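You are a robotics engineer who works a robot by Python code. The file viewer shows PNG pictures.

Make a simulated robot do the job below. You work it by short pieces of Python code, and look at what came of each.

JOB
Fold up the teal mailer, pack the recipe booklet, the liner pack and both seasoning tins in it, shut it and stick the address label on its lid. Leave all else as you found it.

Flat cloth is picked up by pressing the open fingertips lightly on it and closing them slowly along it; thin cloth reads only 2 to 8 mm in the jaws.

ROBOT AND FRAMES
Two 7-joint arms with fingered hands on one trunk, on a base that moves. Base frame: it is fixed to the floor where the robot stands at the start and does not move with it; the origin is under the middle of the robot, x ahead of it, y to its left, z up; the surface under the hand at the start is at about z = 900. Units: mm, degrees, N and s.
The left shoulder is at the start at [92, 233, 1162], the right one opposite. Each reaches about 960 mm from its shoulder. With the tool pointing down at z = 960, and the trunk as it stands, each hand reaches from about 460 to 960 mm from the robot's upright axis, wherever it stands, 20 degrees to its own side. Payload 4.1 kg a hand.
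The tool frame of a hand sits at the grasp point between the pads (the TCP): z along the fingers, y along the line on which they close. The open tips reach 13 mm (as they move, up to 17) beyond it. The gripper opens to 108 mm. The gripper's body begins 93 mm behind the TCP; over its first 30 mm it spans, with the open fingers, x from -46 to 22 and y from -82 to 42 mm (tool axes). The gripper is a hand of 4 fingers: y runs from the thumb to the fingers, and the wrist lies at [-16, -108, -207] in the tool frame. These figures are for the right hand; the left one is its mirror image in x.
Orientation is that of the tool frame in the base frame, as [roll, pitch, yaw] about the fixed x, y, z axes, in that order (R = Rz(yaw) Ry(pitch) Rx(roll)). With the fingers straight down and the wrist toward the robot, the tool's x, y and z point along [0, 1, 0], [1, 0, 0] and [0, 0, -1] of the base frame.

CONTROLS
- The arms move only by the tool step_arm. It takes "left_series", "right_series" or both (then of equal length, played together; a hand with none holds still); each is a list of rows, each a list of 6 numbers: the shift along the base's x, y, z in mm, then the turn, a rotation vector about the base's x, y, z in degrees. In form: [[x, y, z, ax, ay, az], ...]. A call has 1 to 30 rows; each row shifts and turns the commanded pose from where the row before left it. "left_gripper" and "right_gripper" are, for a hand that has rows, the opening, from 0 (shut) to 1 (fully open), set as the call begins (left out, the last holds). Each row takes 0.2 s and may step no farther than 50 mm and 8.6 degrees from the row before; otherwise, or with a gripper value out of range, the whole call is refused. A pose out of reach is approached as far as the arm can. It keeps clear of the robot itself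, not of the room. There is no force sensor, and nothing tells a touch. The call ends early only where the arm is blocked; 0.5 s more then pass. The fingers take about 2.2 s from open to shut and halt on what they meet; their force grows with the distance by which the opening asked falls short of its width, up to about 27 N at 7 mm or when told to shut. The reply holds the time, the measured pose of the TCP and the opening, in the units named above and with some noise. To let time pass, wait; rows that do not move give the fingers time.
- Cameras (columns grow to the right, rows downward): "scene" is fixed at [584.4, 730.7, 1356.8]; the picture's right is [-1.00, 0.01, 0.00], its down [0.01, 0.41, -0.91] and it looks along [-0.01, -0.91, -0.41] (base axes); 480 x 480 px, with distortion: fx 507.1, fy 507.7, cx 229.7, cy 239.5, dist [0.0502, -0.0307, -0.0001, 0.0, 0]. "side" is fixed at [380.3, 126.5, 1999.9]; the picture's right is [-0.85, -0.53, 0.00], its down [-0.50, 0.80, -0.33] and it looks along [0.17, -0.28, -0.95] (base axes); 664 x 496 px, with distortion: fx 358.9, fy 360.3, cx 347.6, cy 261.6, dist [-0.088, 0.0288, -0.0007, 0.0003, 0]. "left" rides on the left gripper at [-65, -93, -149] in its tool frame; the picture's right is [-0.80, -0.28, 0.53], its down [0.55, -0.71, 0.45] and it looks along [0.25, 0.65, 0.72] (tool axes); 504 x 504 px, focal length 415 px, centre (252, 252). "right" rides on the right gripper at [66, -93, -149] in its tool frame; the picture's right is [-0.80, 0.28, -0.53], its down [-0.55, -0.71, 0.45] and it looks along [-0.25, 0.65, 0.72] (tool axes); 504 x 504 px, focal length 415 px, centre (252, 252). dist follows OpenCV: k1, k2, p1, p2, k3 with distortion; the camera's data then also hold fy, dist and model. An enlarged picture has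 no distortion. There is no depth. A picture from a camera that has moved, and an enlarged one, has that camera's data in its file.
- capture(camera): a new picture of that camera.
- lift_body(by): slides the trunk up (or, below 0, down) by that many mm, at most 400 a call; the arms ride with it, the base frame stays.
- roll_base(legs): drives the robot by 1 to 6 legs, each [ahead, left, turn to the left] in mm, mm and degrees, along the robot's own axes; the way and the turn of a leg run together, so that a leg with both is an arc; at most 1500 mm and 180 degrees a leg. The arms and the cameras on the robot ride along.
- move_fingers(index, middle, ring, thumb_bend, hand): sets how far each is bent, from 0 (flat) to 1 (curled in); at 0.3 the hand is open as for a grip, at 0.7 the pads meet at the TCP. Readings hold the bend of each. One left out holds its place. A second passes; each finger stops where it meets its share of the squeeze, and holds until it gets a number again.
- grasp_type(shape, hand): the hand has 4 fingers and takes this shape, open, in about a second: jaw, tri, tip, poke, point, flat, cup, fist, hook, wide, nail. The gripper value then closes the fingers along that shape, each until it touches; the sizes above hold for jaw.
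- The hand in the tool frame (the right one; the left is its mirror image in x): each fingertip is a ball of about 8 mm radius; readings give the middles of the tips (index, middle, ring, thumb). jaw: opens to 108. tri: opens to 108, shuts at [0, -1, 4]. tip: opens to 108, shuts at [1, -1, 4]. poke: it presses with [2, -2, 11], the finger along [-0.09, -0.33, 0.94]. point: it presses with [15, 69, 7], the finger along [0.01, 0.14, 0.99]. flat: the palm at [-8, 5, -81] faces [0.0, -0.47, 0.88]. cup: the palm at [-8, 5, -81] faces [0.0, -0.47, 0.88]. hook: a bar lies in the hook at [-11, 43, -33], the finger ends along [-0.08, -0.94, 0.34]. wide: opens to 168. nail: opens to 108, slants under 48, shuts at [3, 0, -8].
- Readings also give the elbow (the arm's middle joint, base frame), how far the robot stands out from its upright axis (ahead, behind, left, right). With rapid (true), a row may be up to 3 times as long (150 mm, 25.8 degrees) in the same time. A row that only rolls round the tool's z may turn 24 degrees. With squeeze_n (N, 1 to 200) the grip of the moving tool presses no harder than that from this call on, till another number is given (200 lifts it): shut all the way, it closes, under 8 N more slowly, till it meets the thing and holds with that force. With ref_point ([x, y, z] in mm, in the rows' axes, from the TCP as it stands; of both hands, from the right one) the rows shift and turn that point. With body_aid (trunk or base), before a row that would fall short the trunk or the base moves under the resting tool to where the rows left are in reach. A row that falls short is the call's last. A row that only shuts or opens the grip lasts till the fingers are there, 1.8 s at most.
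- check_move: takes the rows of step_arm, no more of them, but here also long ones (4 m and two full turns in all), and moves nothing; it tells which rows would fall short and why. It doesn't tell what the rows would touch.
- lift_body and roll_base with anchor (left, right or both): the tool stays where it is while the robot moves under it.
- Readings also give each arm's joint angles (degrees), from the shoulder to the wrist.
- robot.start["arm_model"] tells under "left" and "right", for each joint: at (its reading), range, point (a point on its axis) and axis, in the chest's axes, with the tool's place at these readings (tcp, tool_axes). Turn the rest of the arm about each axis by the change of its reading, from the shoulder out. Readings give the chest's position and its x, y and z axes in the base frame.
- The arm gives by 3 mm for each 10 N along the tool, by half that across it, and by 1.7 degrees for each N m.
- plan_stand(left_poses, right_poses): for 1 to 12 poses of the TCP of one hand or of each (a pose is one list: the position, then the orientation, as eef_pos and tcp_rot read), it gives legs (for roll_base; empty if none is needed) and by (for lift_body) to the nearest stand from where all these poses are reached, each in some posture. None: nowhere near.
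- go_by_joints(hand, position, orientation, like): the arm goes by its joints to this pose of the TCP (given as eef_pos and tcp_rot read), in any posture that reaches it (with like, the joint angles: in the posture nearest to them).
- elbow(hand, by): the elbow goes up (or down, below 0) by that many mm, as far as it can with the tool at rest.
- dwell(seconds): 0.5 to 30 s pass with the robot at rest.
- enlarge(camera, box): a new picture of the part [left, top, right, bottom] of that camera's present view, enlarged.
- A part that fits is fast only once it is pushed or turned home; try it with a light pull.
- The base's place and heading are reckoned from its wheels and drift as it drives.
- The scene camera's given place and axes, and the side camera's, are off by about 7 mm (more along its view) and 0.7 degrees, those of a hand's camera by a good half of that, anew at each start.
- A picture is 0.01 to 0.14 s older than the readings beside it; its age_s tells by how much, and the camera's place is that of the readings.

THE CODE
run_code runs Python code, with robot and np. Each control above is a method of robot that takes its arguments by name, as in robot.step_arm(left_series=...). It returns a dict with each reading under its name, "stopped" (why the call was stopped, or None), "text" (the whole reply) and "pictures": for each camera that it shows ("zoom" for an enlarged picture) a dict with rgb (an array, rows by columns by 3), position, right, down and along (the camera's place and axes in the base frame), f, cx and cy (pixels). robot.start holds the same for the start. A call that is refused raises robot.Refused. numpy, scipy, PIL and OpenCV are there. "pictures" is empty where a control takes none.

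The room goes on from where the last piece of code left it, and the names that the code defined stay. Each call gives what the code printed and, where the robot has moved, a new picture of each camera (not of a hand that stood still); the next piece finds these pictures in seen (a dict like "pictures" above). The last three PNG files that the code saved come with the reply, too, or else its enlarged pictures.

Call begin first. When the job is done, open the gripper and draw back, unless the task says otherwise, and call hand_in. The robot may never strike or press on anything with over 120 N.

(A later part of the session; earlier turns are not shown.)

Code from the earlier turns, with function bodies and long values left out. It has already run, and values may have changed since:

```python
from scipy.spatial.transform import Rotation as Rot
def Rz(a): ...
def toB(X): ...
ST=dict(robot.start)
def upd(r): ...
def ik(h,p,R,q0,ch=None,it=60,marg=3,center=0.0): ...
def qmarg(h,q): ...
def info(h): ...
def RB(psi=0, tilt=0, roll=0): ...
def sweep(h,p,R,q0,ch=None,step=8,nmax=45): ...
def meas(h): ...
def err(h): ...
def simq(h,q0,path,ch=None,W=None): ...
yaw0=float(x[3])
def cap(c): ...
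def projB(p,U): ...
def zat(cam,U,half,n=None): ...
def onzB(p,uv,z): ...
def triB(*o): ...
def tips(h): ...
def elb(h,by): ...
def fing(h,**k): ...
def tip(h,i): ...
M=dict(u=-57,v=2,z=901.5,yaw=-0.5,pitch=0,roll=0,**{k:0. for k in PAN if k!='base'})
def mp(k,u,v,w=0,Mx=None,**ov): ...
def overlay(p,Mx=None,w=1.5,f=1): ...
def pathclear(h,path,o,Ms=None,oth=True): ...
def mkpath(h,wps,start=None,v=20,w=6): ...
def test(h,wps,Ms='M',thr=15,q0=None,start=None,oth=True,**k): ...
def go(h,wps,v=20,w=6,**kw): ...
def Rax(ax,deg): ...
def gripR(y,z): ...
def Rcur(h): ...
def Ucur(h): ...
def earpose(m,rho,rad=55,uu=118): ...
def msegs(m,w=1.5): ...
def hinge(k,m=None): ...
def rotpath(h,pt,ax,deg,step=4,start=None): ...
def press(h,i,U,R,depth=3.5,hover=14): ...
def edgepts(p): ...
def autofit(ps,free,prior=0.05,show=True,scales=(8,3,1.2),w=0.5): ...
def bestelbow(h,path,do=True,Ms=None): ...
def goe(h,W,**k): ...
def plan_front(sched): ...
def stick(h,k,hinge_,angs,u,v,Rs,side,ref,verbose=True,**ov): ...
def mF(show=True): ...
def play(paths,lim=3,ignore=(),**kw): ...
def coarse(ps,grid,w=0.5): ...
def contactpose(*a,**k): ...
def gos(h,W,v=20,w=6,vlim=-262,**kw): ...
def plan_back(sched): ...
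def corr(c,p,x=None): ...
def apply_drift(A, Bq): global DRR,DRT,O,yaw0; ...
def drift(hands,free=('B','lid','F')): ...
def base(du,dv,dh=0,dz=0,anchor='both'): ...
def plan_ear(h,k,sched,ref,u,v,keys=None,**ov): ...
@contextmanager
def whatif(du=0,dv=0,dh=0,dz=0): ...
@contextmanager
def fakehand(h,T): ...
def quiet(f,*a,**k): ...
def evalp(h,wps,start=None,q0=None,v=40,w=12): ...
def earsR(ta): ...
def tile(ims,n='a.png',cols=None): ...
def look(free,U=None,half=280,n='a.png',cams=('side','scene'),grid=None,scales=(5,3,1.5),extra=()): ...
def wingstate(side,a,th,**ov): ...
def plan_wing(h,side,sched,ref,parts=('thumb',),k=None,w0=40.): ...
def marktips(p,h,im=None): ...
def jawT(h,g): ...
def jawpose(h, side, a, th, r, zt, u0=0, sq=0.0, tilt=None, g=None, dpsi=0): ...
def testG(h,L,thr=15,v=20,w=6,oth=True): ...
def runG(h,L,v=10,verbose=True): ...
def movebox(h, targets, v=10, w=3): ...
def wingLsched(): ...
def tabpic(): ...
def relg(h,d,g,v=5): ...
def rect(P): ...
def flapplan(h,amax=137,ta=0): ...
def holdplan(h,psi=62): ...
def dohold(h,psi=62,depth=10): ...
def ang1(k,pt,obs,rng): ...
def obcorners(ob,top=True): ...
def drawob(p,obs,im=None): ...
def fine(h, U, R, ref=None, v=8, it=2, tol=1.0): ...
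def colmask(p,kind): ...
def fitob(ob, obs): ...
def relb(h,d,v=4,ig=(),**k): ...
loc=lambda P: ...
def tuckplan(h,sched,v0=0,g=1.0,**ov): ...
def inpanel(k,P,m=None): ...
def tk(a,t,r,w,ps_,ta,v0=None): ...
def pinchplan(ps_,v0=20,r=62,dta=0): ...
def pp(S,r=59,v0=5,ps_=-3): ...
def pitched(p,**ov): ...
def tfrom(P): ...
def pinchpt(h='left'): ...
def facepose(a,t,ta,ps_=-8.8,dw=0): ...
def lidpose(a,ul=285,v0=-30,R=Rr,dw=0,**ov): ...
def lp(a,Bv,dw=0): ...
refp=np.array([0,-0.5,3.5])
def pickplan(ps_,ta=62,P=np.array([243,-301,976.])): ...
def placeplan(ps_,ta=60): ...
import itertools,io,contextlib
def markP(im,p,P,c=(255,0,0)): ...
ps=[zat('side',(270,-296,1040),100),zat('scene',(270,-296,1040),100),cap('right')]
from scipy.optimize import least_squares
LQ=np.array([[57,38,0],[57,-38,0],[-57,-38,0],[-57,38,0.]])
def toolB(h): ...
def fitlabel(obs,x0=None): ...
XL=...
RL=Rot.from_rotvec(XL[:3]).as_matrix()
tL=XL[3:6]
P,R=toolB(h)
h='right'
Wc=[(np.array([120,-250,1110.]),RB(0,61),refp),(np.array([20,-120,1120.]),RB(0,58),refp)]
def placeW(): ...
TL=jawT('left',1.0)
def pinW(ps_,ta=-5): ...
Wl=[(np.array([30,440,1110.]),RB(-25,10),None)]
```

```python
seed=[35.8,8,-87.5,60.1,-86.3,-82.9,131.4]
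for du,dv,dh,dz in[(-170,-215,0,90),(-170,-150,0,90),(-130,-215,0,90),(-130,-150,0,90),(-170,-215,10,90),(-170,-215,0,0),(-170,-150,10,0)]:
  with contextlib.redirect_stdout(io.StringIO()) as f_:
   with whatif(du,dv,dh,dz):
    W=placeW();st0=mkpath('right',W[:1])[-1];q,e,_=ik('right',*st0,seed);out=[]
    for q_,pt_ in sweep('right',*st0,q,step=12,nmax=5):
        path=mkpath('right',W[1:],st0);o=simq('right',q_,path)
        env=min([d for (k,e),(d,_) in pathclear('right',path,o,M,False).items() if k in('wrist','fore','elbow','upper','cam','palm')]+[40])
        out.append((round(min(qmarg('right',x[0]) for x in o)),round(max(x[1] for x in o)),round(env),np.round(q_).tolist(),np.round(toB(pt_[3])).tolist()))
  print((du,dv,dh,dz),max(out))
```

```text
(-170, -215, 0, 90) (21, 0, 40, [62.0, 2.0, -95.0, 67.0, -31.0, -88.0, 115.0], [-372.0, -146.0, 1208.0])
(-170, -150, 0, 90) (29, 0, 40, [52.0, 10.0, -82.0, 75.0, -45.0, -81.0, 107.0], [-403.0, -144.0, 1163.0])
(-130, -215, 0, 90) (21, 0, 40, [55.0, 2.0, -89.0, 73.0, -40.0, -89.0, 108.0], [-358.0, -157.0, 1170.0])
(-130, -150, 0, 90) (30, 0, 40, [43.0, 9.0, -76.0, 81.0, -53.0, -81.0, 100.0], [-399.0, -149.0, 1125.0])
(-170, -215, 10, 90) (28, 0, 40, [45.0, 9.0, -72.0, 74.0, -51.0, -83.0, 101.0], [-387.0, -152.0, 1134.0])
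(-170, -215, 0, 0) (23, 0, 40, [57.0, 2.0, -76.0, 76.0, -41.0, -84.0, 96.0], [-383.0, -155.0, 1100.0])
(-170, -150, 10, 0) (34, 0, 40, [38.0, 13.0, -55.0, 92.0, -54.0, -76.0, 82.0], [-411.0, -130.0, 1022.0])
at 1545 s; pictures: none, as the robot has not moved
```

```python
h='right'
Wc=[(np.array([-10,-70,1160.]),RB(0,42),refp)];test(h,Wc,thr=30);go(h,Wc,v=12)
with whatif(-150,-150,5,70): pass
base(-150,-150,5,70);print(ST['right_joint angles'],ST['left_joint angles'],toB(ST['right_elbow']));info(h)
Wc=[(np.array([-60,110,1160.]),RB(-5,42),refp)];test(h,Wc,thr=30)
```

```text
right marg 6 err 0.0 vmin -124 elbclr 146 q [ 16.4  11.7   1.5 137.7   8.9 -73.7   7.7] elb [-411.3  -57.8  958.7]
   n 4 
  whatif left err 0 [ 51.  65. -55.  95.  62. -40.  23.] elb [-407.  654. 1311.]
  whatif right err 0 [ 23.  -1.  -8. 109. -15. -54.  15.] elb [-495.  -94. 1037.]
robot [-742.7  122.8    0. ] -1.377148925058865 1377.0
[22.9, 1.4, -10.4, 110.7, -15.2, -55.4, 17.7] [49.6, 64.8, -52.4, 95.5, 62.3, -41.7, 21.8] [-493.3 -113.  1034.5]
right [383.7, -408.9, 1164.9] [138.1, 0.3, 70.5] w 0.1 tri [0.71, 0.71, 1.0, 0.71] [[9.8, 4.3, 4.9], [-10.8, 4.0, 4.1], [-26.5, -3.4, -71.6], [2.2, -7.1, 2.4]]
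right marg 2 err 0.0 vmin -95 elbclr 231 q [ 18.5 -21.3 -23.2 100.7 -50.9 -53.9  31.1] elb [-541.3   38.9 1049.5]
   n 10
at 1554 s; pictures: scene, right, left, side
```

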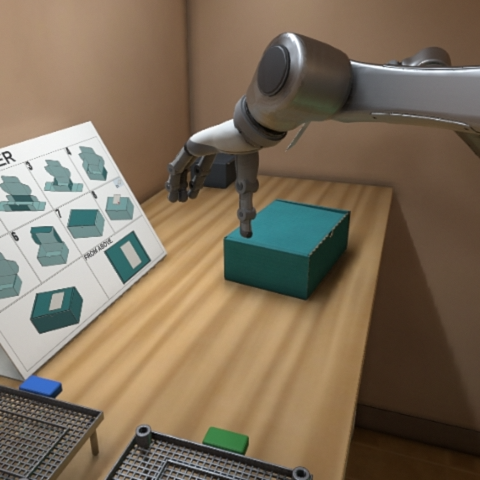

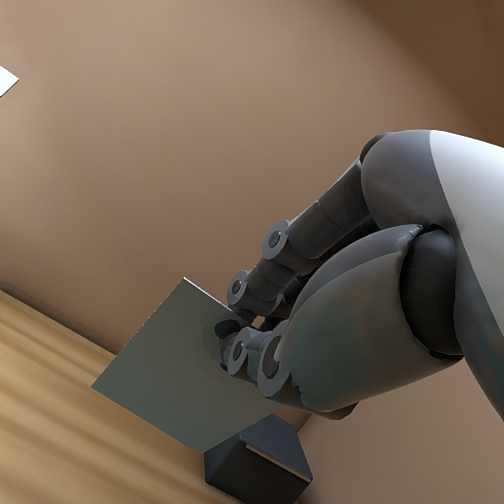

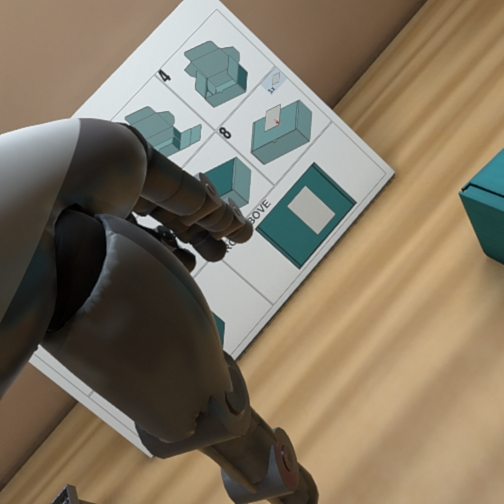

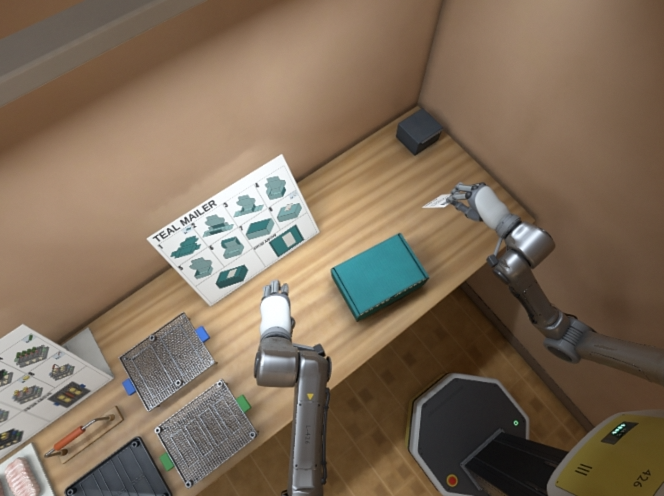

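```python
go(h,[(np.array([-35,-5,1160.]),RB(-2,42),refp)],v=12);elb(h,45);print(ST['right_joint angles'],toB(ST['right_elbow']))
Wc=[(np.array([-55,130,1150.]),RB(-6,46),refp)];bestelbow(h,mkpath(h,Wc+placeW()));test(h,Wc+placeW(),thr=30)
gos(h,Wc,v=12,vlim=-290);print(ST['right_joint angles'],toB(ST['right_elbow']))
gos(h,[(mp('base',-30,-20,84+105),RB(M['yaw']+2,58),refp)],v=10,vlim=-290)
Wl=[(mp('base',70,150,84+110),RB(M['yaw']-55,-5),TL[0])];test('left',Wl,thr=40);go('left',Wl,v=20)
ps=look([],U=(M['u'],M['v'],1010),half=160,extra=['left'])
pr=cap('right');tile([p['rgb'] for p in ps[:2]]+[overlay(pr)],'b.png')
```

```text
[29.2, 21.0, -38.2, 111.4, -25.8, -67.4, 55.9] [-455.  -221.8 1071.7]
right elbow by 0 marg 27 env 40
right marg 27 err 0.0 vmin -206 elbclr 181 q [ 20.2   4.2 -59.7  84.  -70.  -69.5  90.2] elb [-524.6 -111.  1022.8]
   n 20 thumb-F:4@15 thumb-tuck:6@15 thumb-lid:6@15 mid-lid:17@15 idx-lid:17@15 idx-F:18@17 mid-F:18@17 mid-tuck:20@17 idx-tuck:20@17
[36.0, 9.0, -53.1, 99.1, -42.4, -77.9, 69.8] [-424.9 -133.1 1079.5]
left marg 49 err 0.0 vmin 425 elbclr 312 q [ 69.7  45.4 -57.8  62.   97.9 -66.2 -38.3] elb [-301.8  532.8 1335.6]
   n 7
at 1565 s; pictures: scene, right, left, side, a.png, b.png
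```

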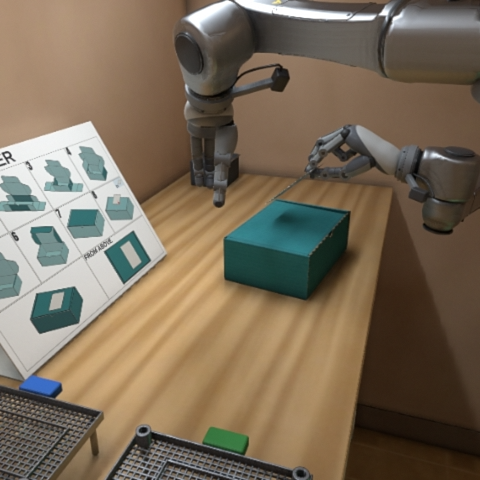

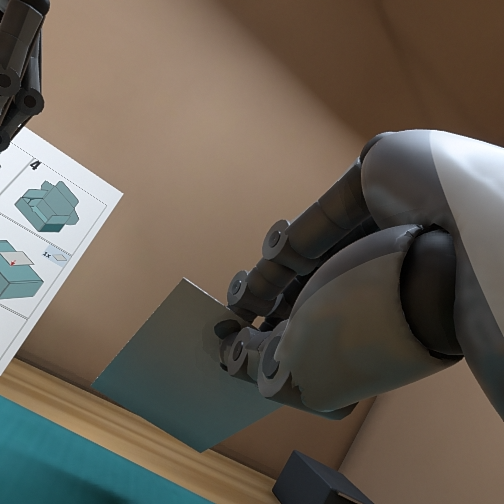

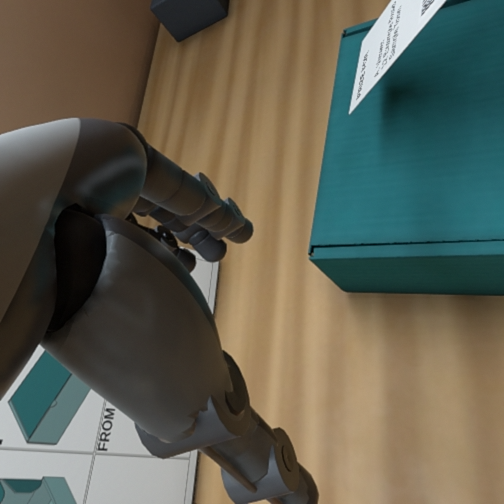

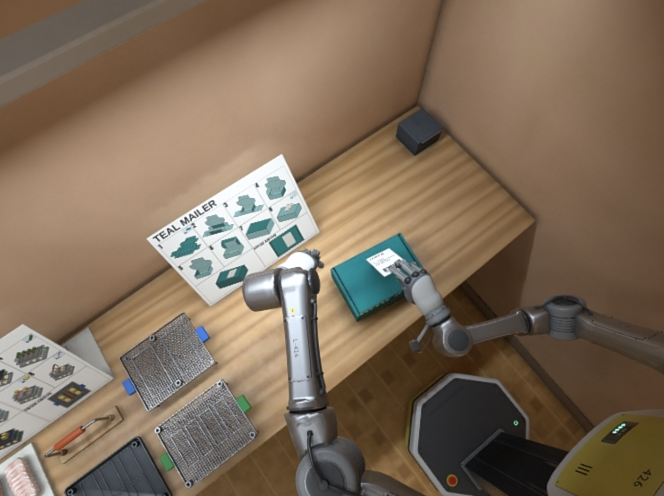

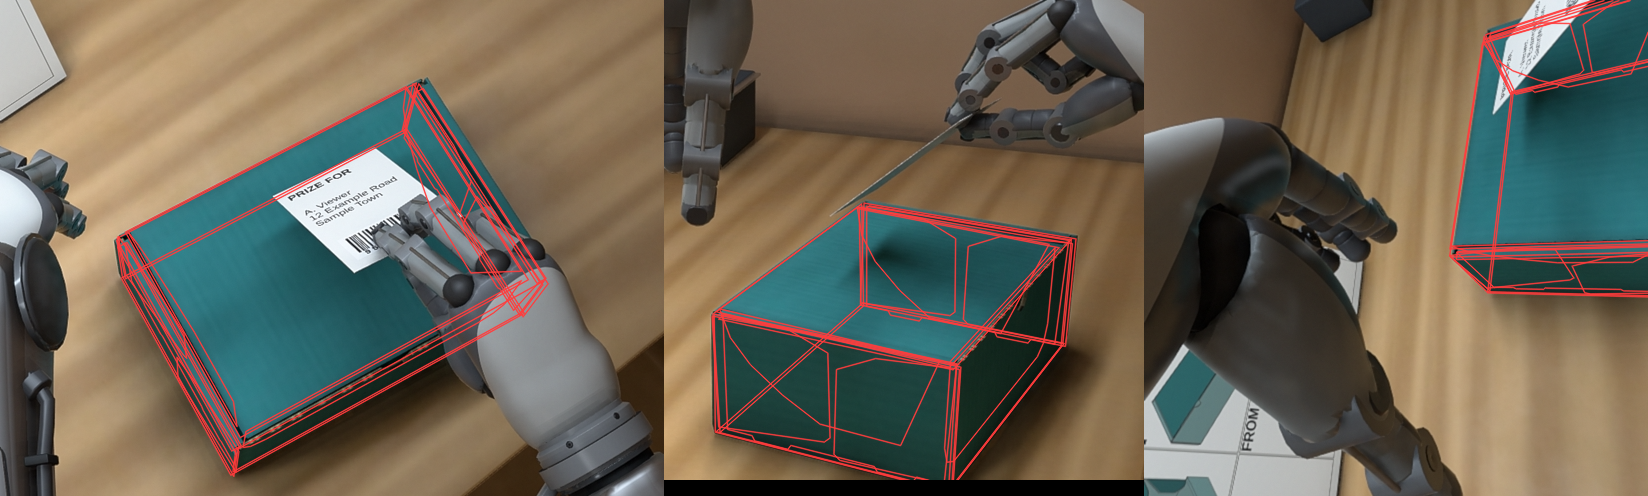

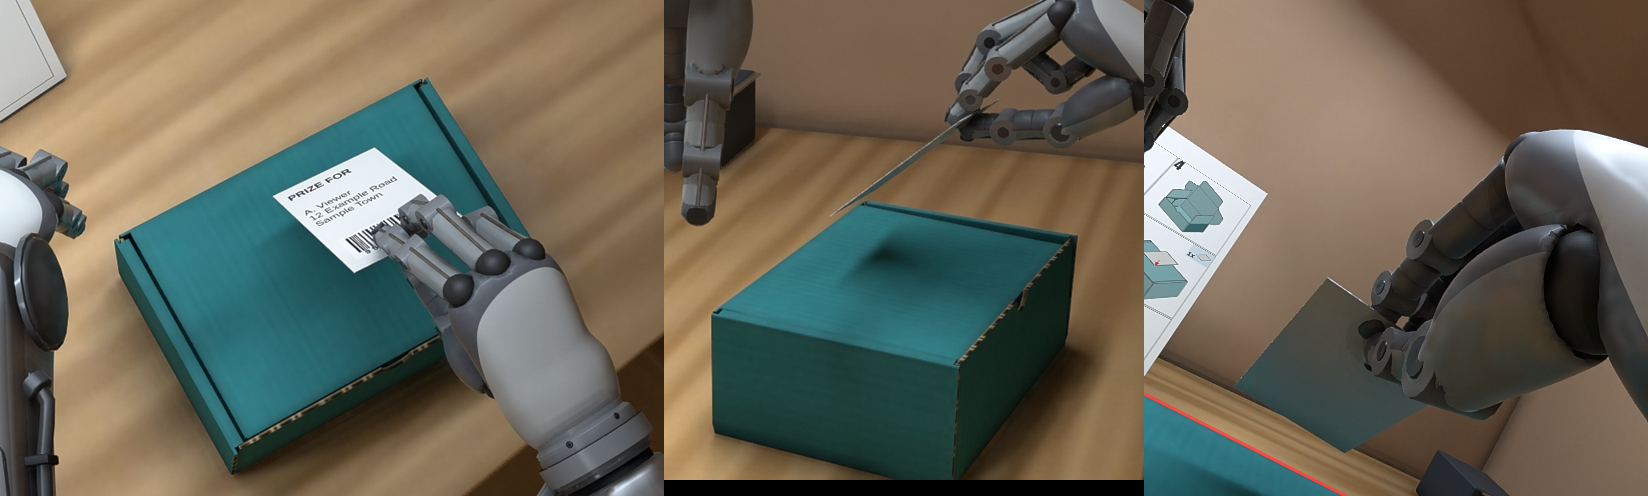

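```python
s_,c_,l_=ps
for n,a_,b_ in[('BL',(116,240),(49,313)),('BR',(427,79),(199,203)),('FL',(236,449),(293,367))]:
    X,e=triB((s_,a_),(c_,b_));print(n,inpanel('base',X),e,inpanel('base',onzB(s_,a_,986)),inpanel('base',onzB(c_,b_,986)))
print('FR',inpanel('base',onzB(c_,(412,237),986)))
print('left cam BL,BR',inpanel('base',onzB(l_,(309,250),986)),inpanel('base',onzB(l_,(343,27),986)))
XL=fitlabel([(s_,1,{0:(273,195),1:(375,148),3:(356,273)}),(c_,1,{0:(166,216),3:(308,113),2:(332,101)}),(pr,0,{3:(184,278),0:(93,385),1:(201,452)}),(l_,0,{0:(349,113)})],XL)
RL=Rot.from_rotvec(XL[:3]).as_matrix();tL=XL[3:6];P,R=toolB(h)
print(Rot.from_matrix(Rz(-M['yaw'])@R@RL).as_euler('xyz',degrees=True),'pinch in label',(refp-tL)@RL)
C=(LQ@RL.T+tL)@R.T+P;print(inpanel('base',C+XL[6:9]))
tile([markP(s_['rgb'],s_,C+XL[6:9]),markP(c_['rgb'],c_,C+XL[6:9]),markP(l_['rgb'],l_,C)],'a.png')
```

```text
BL [[ 82.1 118.3  85. ]] [0.2 0.2] [[ 82.  118.2  84.5]] [[ 82.9 117.3  84.5]]
BR [[  84.1 -125.7   81.2]] [1.4 1.4] [[  81.8 -124.9   84.5]] [[  82.1 -117.2   84.5]]
FL [[-79.  116.2  82.9]] [0.3 0.3] [[-78.9 116.5  84.5]] [[-80.4 119.3  84.5]]
FR [[ -81.5 -121.    84.5]]
left cam BL,BR [[ 80.6 112.5  84.5]] [[  81.2 -127.3   84.5]]
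rms 3.081798909626263 off [0.2 0.3 2.6]
[ 4.2 41.3  2.3] pinch in label [-45.6   2.2   1.9]
[[ 46.5  19.7 125.9]
 [ 45.8 -56.2 121.7]
 [-39.8 -59.6 196.9]
 [-39.2  16.3 201.1]]
at 1565 s; pictures: a.png
```

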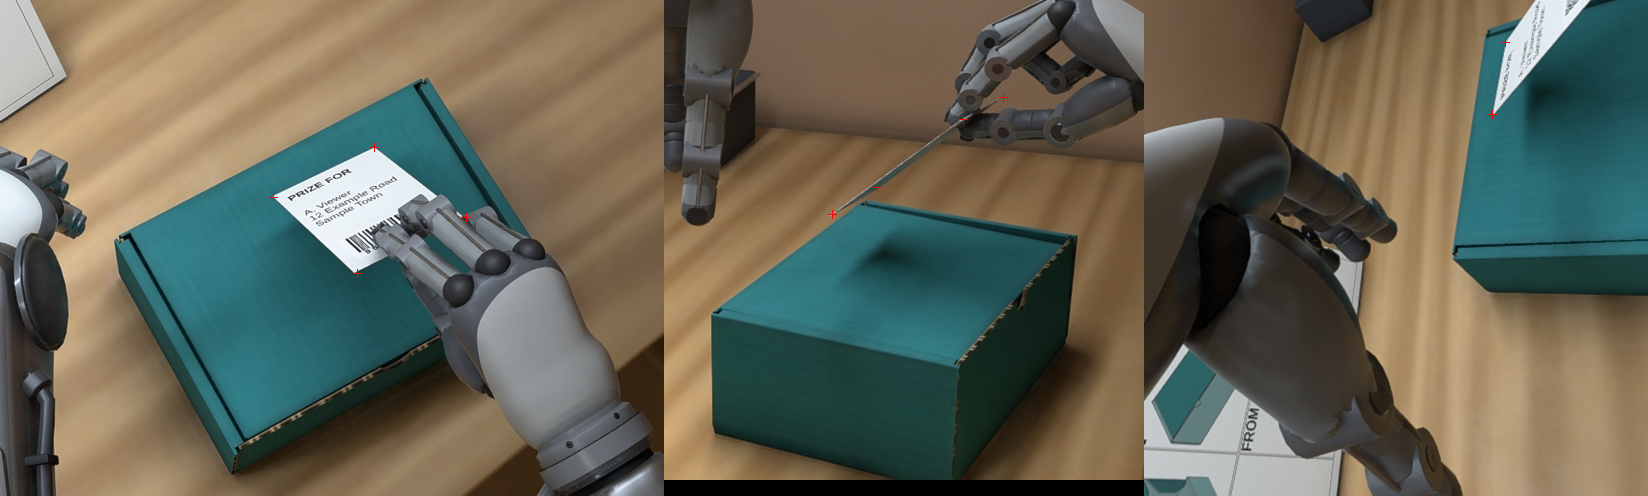

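```python
off=XL[6:9].copy();lp_=(refp-tL)@RL
def labpose(s,dz=0,snat=None,du=0,dv=0):
    # label slope s with its far edge on the target; the hand is turned as for slope snat
    Ry=lambda a:Rot.from_euler('y',a,degrees=True).as_matrix()
    far=mp('base',58.2+du,-23.5+dv,84.0+dz)-off;Rl=Rz(M['yaw'])@Ry(s)
    return (far+Rl@(lp_-[57,0,0]),Rz(M['yaw'])@Ry(s if snat is None else snat)@RL.T,refp)
Wp=[labpose(34,7),labpose(34,0),labpose(28,0,35),labpose(20,0,38),labpose(13,0,42)]
test(h,Wp,thr=20)
print(fine(h,*Wp[0],v=6))
ps=[zat('side',mp('base',10,-20,100),130),zat('scene',mp('base',10,-20,100),130),cap('left')];pr=cap('right')
P,R=toolB(h);C=(LQ@RL.T+tL)@R.T+P;print(inpanel('base',C+off))
tile([markP(ps[0]['rgb'],ps[0],C+off),markP(ps[1]['rgb'],ps[1],C+off),markP(ps[2]['rgb'],ps[2],C)],'a.png')
```

```text
right marg 31 err 0.1 vmin -133 elbclr 171 q [ 31.5   8.2 -65.   73.3 -66.3 -70.5 100.3] elb [-454.1 -128.6 1057. ]
   n 7 thumb-F:5@6 thumb-lid:6@6 thumb-tuck:6@6 idx-lid:19@6
[ 0.3  0.1 -0.7]
[[ 58.1  14.5  91.9]
 [ 58.  -61.5  91.7]
 [-36.6 -61.6 155.3]
 [-36.5  14.4 155.5]]
at 1569 s; pictures: scene, right, side, a.png
```

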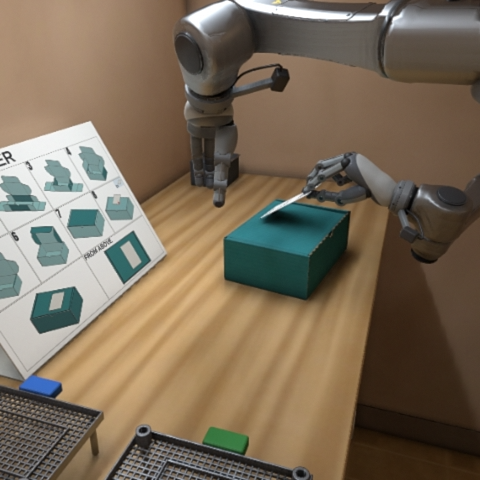

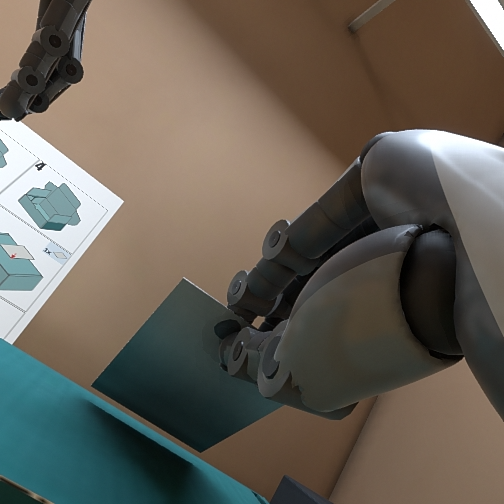

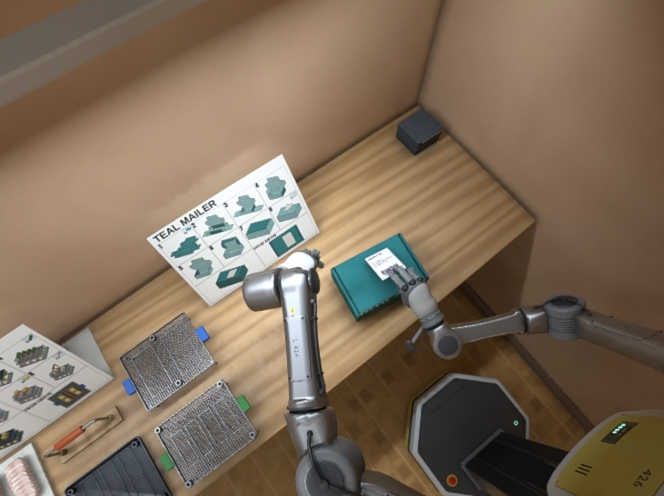

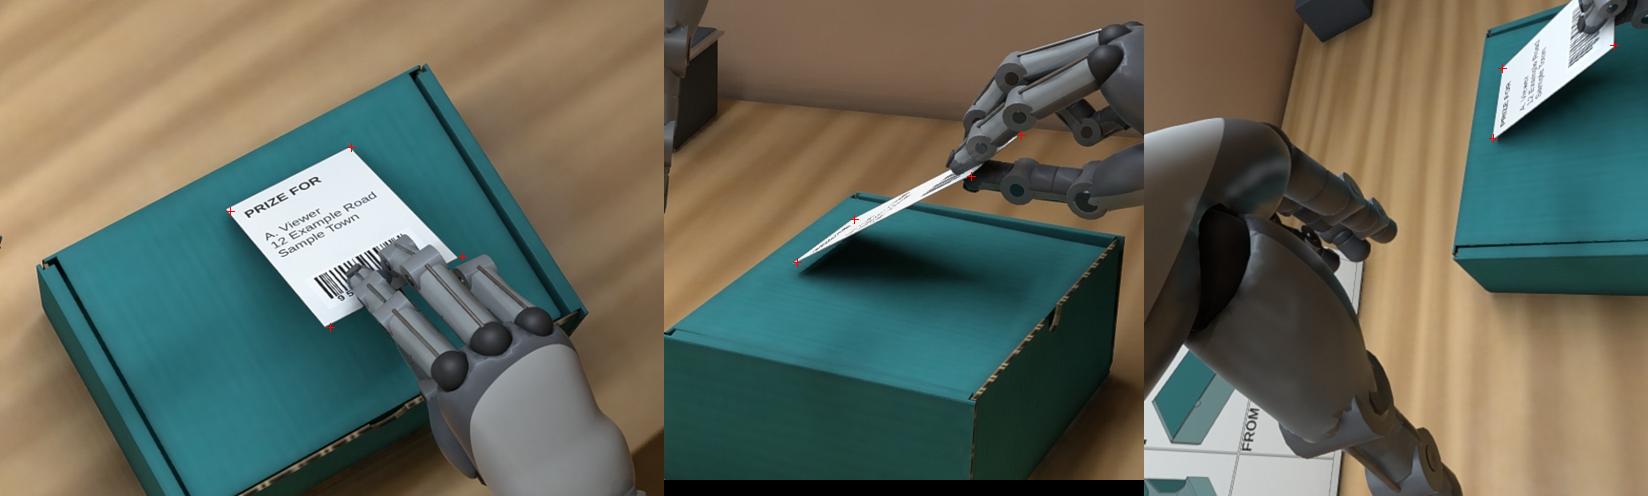

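```python
Wp=[labpose(34,3,dv=-1.2),labpose(34,-0.5,dv=-1.2),labpose(28,-0.5,35,dv=-1.2),labpose(21,0,38,dv=-1.2)]
go(h,Wp,v=3,w=2);print(err(h));info(h)
ps=[zat('side',mp('base',10,-20,100),130),zat('scene',mp('base',10,-20,100),130),cap('left')]
TG=np.array([mp('base',1.2+a,-23.5+b,84) for a,b,_ in LQ])
tile([markP(p['rgb'],p,TG) for p in ps],'a.png')
```

```text
(array([-0.1,  0.2,  1.1]), array([ 0.3, -0.3, -0. ]))
right [413.9, -185.4, 1024.6] [118.5, 2.7, 63.5] w 0.1 tri [0.7, 0.71, 1.0, 0.71] [[10.3, 4.2, 4.2], [-9.5, 3.7, 4.1], [-26.5, -3.4, -71.6], [1.2, -7.1, 2.6]]
at 1572 s; pictures: scene, right, side, a.png
```

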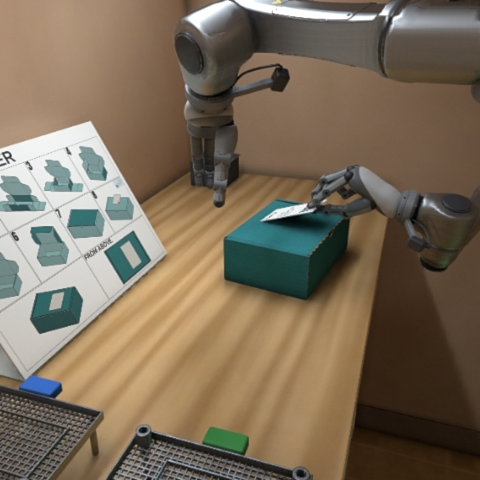

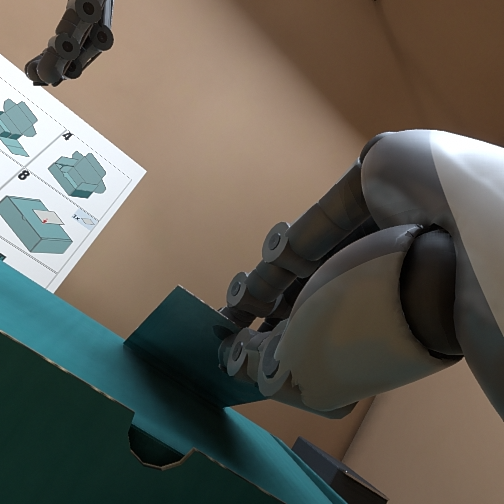

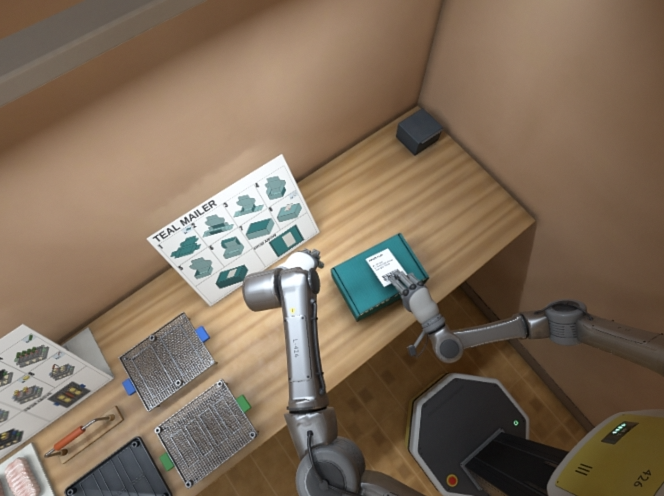

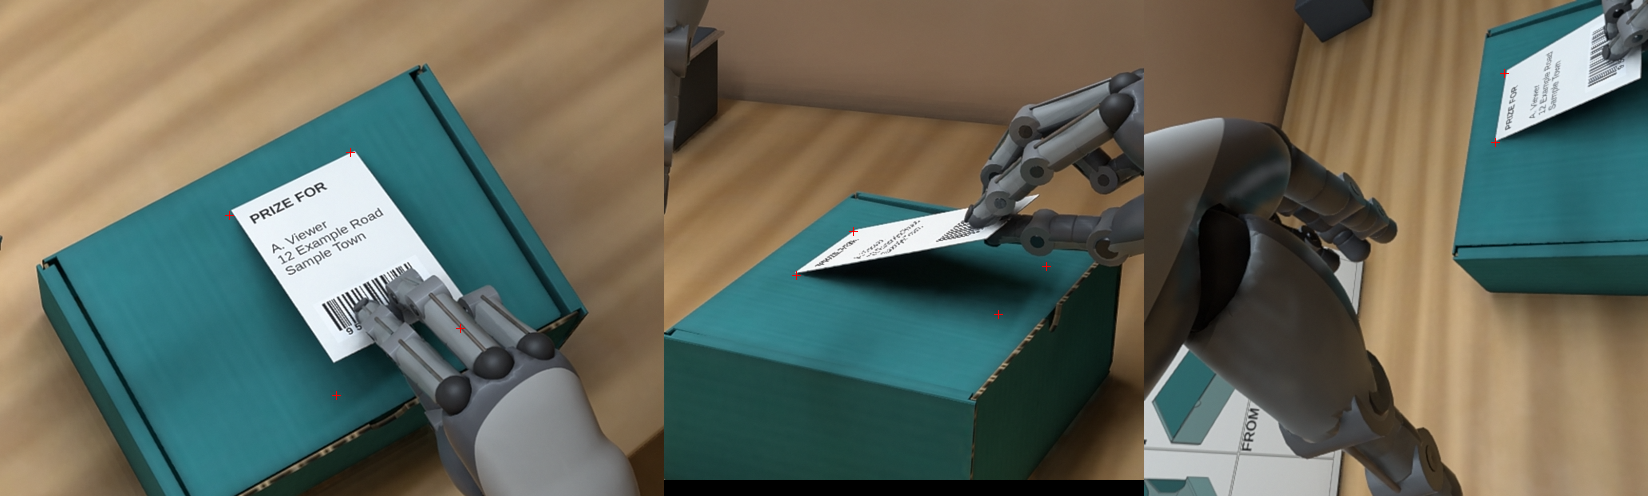

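```python
go(h,[labpose(16,0,41,dv=-1.0,du=-0.5),labpose(12.5,0,43,dv=-1.0,du=-0.8)],v=3,w=2);print(err(h));info(h)
ps=[zat('side',mp('base',10,-20,100),130),zat('scene',mp('base',10,-20,100),130),cap('left')]
P,R=toolB(h);print(inpanel('base',P+R@refp+off))
Ry=lambda a:Rot.from_euler('y',a,degrees=True).as_matrix()
Cs=np.array([mp('base',*(np.array([58.2,-23.5,84])+Ry(12.5)@(q-[57,0,0]))) for q in LQ])
tile([markP(p['rgb'],p,Cs) for p in ps],'a.png')
iL=tip('left',0);RLp=RB(M['yaw']-55,-8,0)
for ro in(-8,0,8):
    R_=RB(M['yaw']-55,-8,ro);print(ro,(np.array(ST['left_fingertips'])-iL)@(Rz(-M['yaw'])@R_).T)
```

```text
(array([-0.3,  0.5,  1. ]), array([ 0.2, -0.4, -0.3]))
right [409.3, -182.4, 1010.3] [123.4, 2.5, 63.5] w 0.1 tri [0.71, 0.71, 1.0, 0.7] [[9.5, 4.2, 4.1], [-9.2, 4.2, 2.9], [-26.5, -3.4, -71.6], [0.6, -8.0, 2.6]]
[[-42.7 -21.9 109.1]]
-8 [[  0.    0.    0. ]
 [ 15.7  10.2  -3.7]
 [ 31.2  18.1  -1.5]
 [-54.  109.1  15.8]]
0 [[  0.    0.    0. ]
 [ 15.9  10.4  -1.1]
 [ 31.1  18.    3.5]
 [-55.9 107.7  18.2]]
8 [[  0.    0.    0. ]
 [ 15.9  10.3   1.6]
 [ 30.4  17.5   8.4]
 [-58.1 106.2  20.3]]
at 1574 s; pictures: scene, right, side, a.png
```

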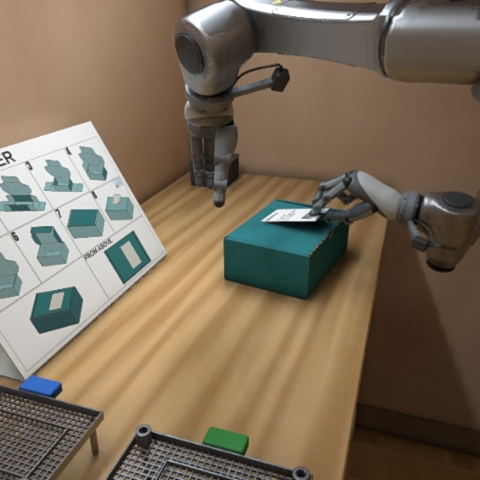

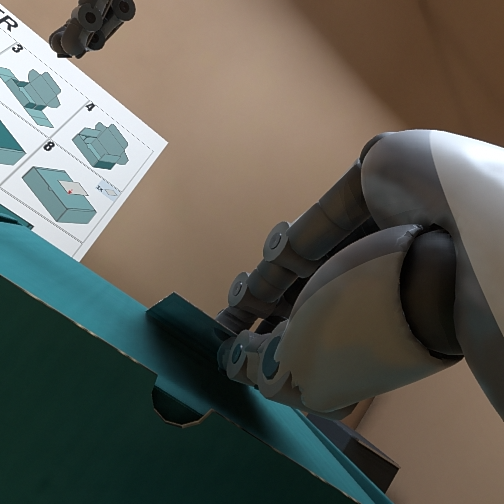

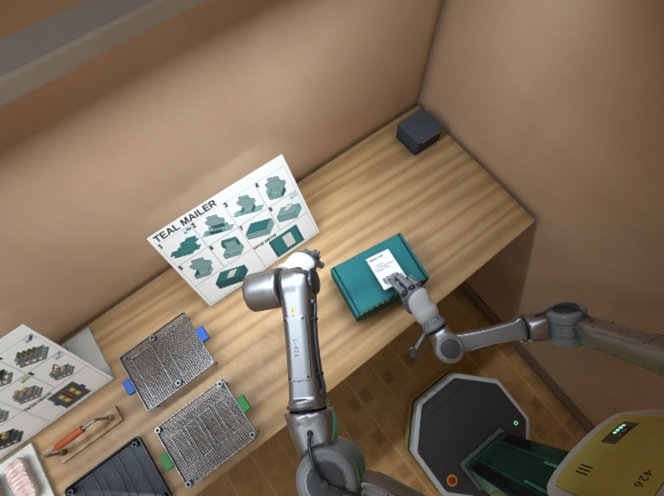

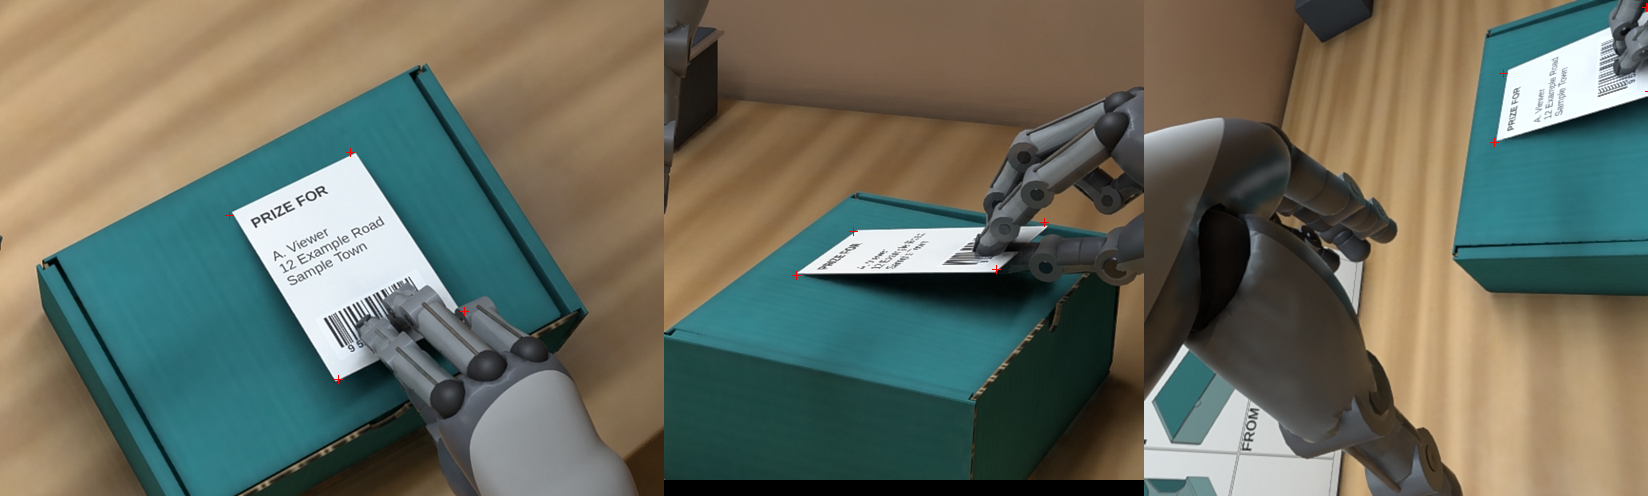

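```python
mL=tip('left',1);RLp=RB(M['yaw']-55,-8,-10)
Wl=[(mp('base',52,60,84+80),RLp,mL),(mp('base',48,-22,84+45),RLp,mL),(mp('base',48,-22,84+18),RLp,mL)]
test('left',Wl+[(mp('base',48,-22,84+7),RLp,mL)],thr=30)
go('left',Wl,v=12);print(fine('left',*Wl[-1],v=3))
for i in range(4):
    relb('left',[0,0,-3],v=3);print(np.round(inpanel('base',tips('left'))[:3,2],1),err('left'))
    if err('left')[0][2]>1.8 and i>1: break
ps=[zat('side',mp('base',10,-20,100),130),zat('scene',mp('base',10,-20,100),130),cap('left')]
tile([markP(p['rgb'],p,Cs) for p in ps],'a.png')
```

```text
left marg 45 err 0.2 vmin 255 elbclr 274 q [ 66.1  31.3 -62.7  65.9  91.7 -61.9 -21. ] elb [-285.3  454.2 1274.5]
   n 14 mid-lid:-1@13 ring-lid:0@13 idx-lid:4@13 ring-B:14@13 thumb-lid:20@13 mid-B:29@13
[ 0.7 -0.9  1.1]
[103.2  98.8 100.4] (array([-2.2, -1.3,  1.5]), array([-0.1,  0. ,  0.2]))
[100.3  95.9  97.5] (array([-2.3,  0.1,  1.6]), array([-0.1,  0. ,  0.1]))
[98.9 95.1 96.1] (array([-1.6,  0. ,  2.9]), array([-0.4, -0.2,  0.1]))
at 1583 s; pictures: scene, left, side, a.png
```

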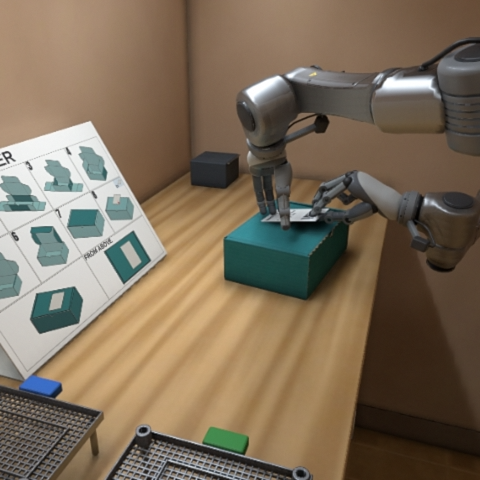

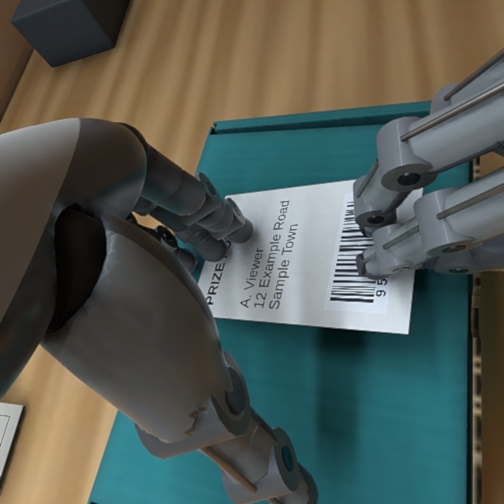

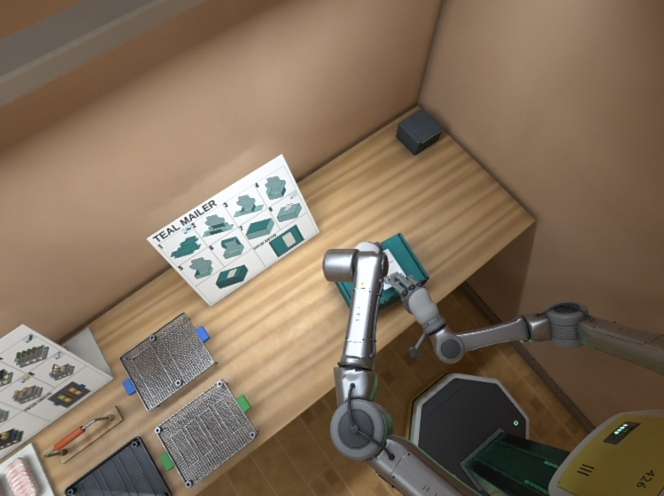

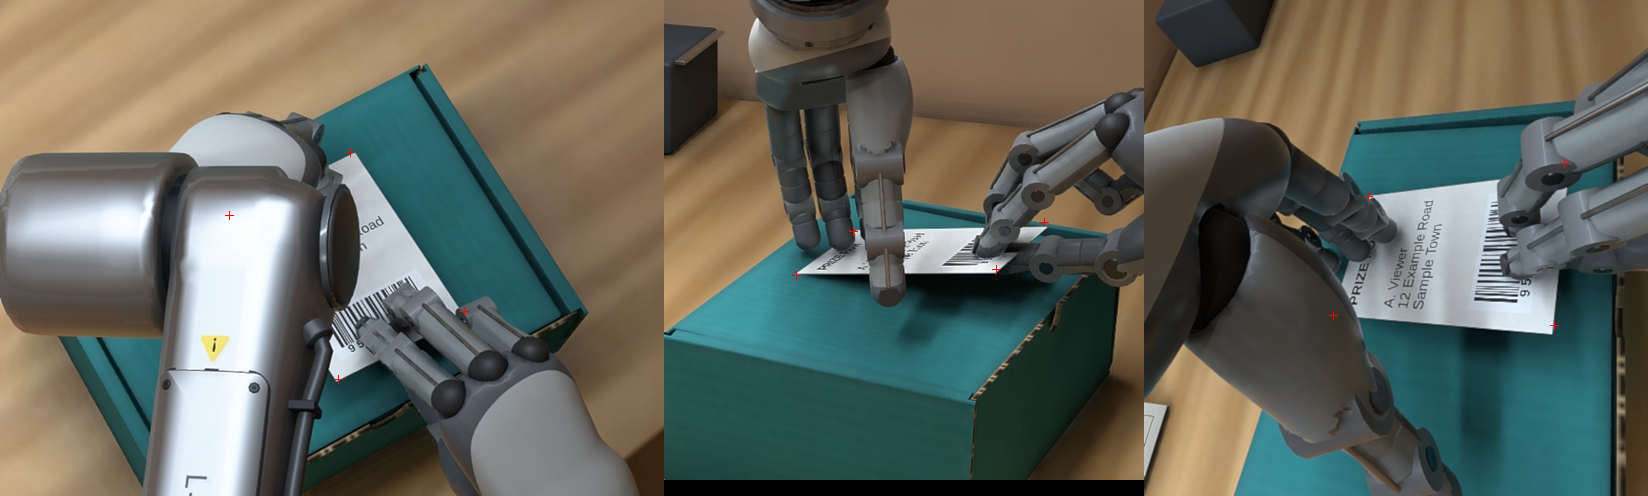

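```python
relb('left',[0,0,-1.5],v=2)
fing('right',index=0.55,middle=0.55);upd(robot.dwell(seconds=0.7));info('right')
p1=zat('scene',mp('base',10,-20,100),110)
d=Rz(M['yaw'])@[-1,0,0]
relb('right',d*8+[0,0,-1],v=2);p2=zat('scene',mp('base',10,-20,100),110)
relb('right',d*22,v=3);print(err('left'),err('right'))
ps=[zat('side',mp('base',10,-20,100),130),zat('scene',mp('base',10,-20,100),110),cap('left')]
tile([p1['rgb'],p2['rgb'],ps[1]['rgb']],'b.png')
tile([markP(p['rgb'],p,TG) for p in ps],'a.png')
```

```text
right [409.9, -184.0, 1008.6] [123.5, 2.5, 63.6] w 18.4 fingers [0.56, 0.57, 1.0, 0.7] [[13.3, 23.2, 5.9], [-6.9, 24.1, 5.3], [-26.5, -3.4, -71.6], [0.6, -8.0, 2.6]]
(array([-1.2,  0.2,  2.5]), array([-0.4, -0.2,  0.1])) (array([-0.2, -0.9,  0.7]), array([ 0.2, -0.3, -0.2]))
at 1590 s; pictures: scene, right, side, b.png, a.png
```

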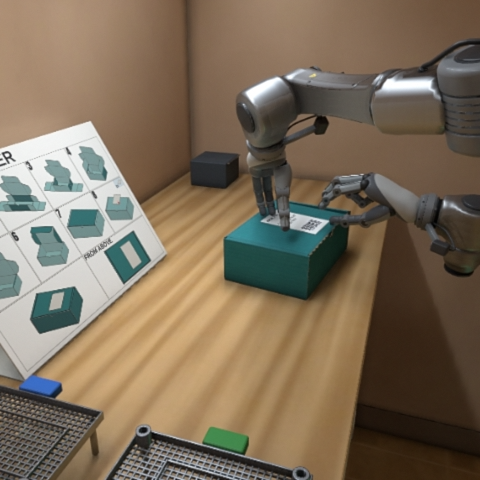

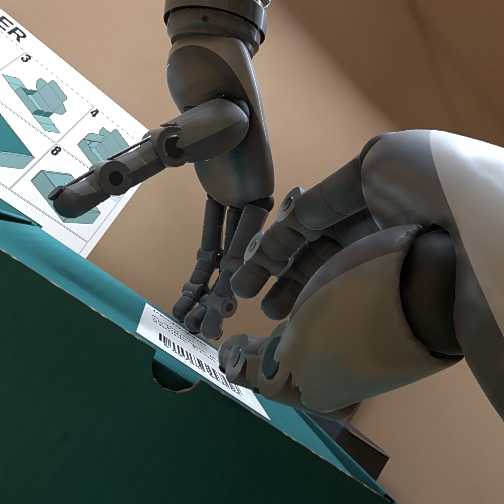

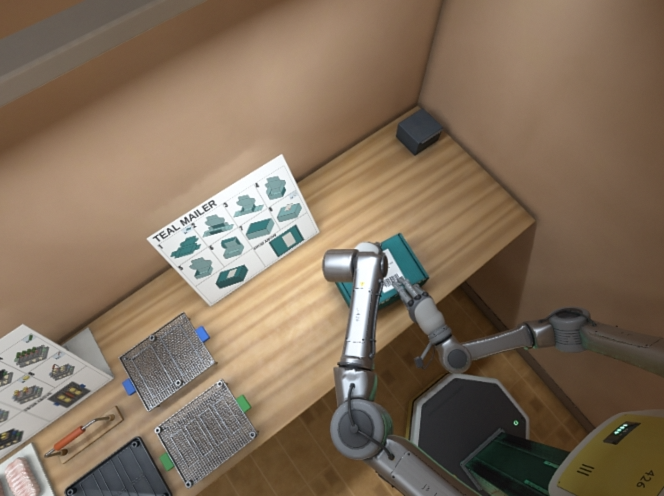

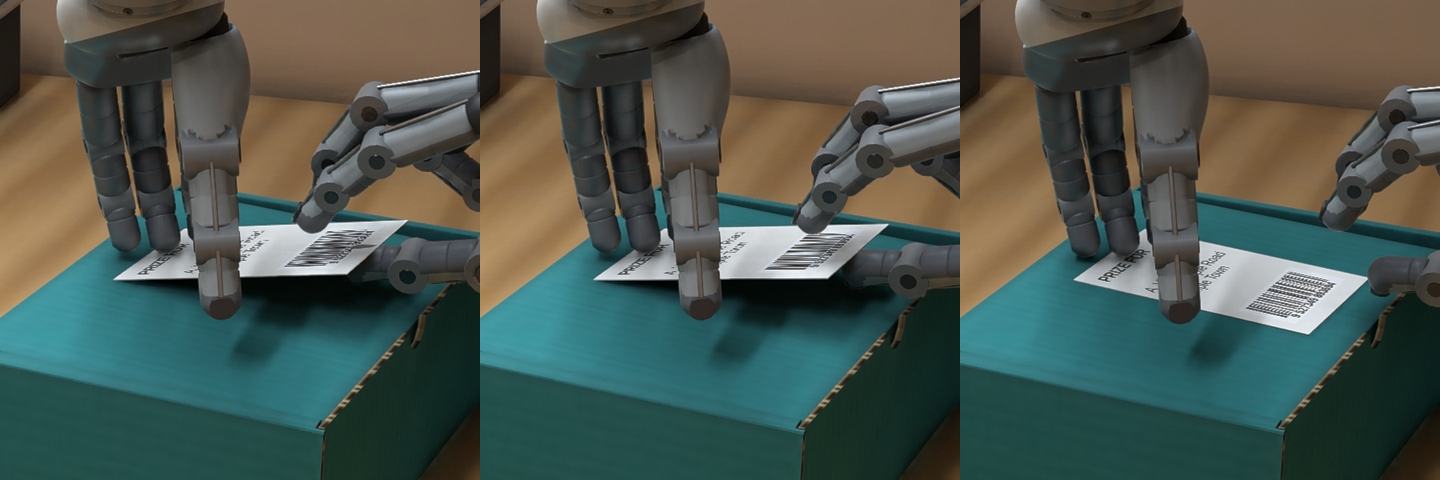

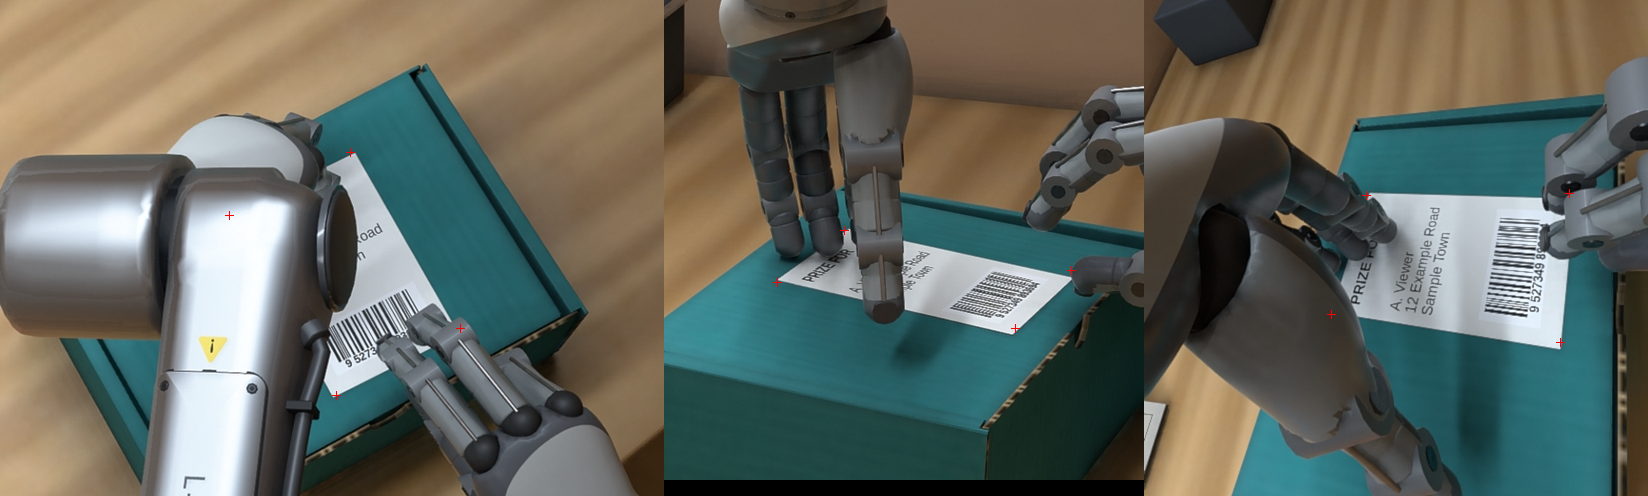

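```python
relb('right',d*20+[0,0,25],v=8);gos('right',[(np.array([-110,20,1120.]),RB(0,45),refp)],v=15,vlim=-290)
h='left';RLq=RB(M['yaw']-55,-8,-3);rq=(tip(h,0)+tip(h,1))/2
def press(u,v,zc=91.5,depth=4.5,hold=1.0):
    go(h,[(mp('base',u,v,zc+12),RLq,rq)],v=10)
    go(h,[(mp('base',u,v,zc+1),RLq,rq),(mp('base',u,v,zc-depth),RLq,rq)],v=3)
    upd(robot.dwell(seconds=hold));e=err(h);print((u,v),np.round(inpanel('base',tips(h))[:3,2],1),np.round(e[0],1),np.round(e[1],1))
    go(h,[(mp('base',u,v,zc+12),RLq,rq)],v=5)
relb(h,[0,0,-1.5],v=2);upd(robot.dwell(seconds=1));print(err(h));relb(h,[0,0,14],v=4)
press(0,-24,zc=90.5)
ps=[zat('scene',mp('base',10,-20,100),130),cap('left')]
tile([markP(p['rgb'],p,TG) for p in ps],'a.png')
```

```text
(array([-0.5, -1.9,  3.7]), array([-0.5, -0.5,  0.2]))
(0, -24) [93.1 92.1 94.9] [-1.7  0.6  5.1] [-0.8 -0.6  0.1]
at 1602 s; pictures: scene, right, left, side, a.png
```

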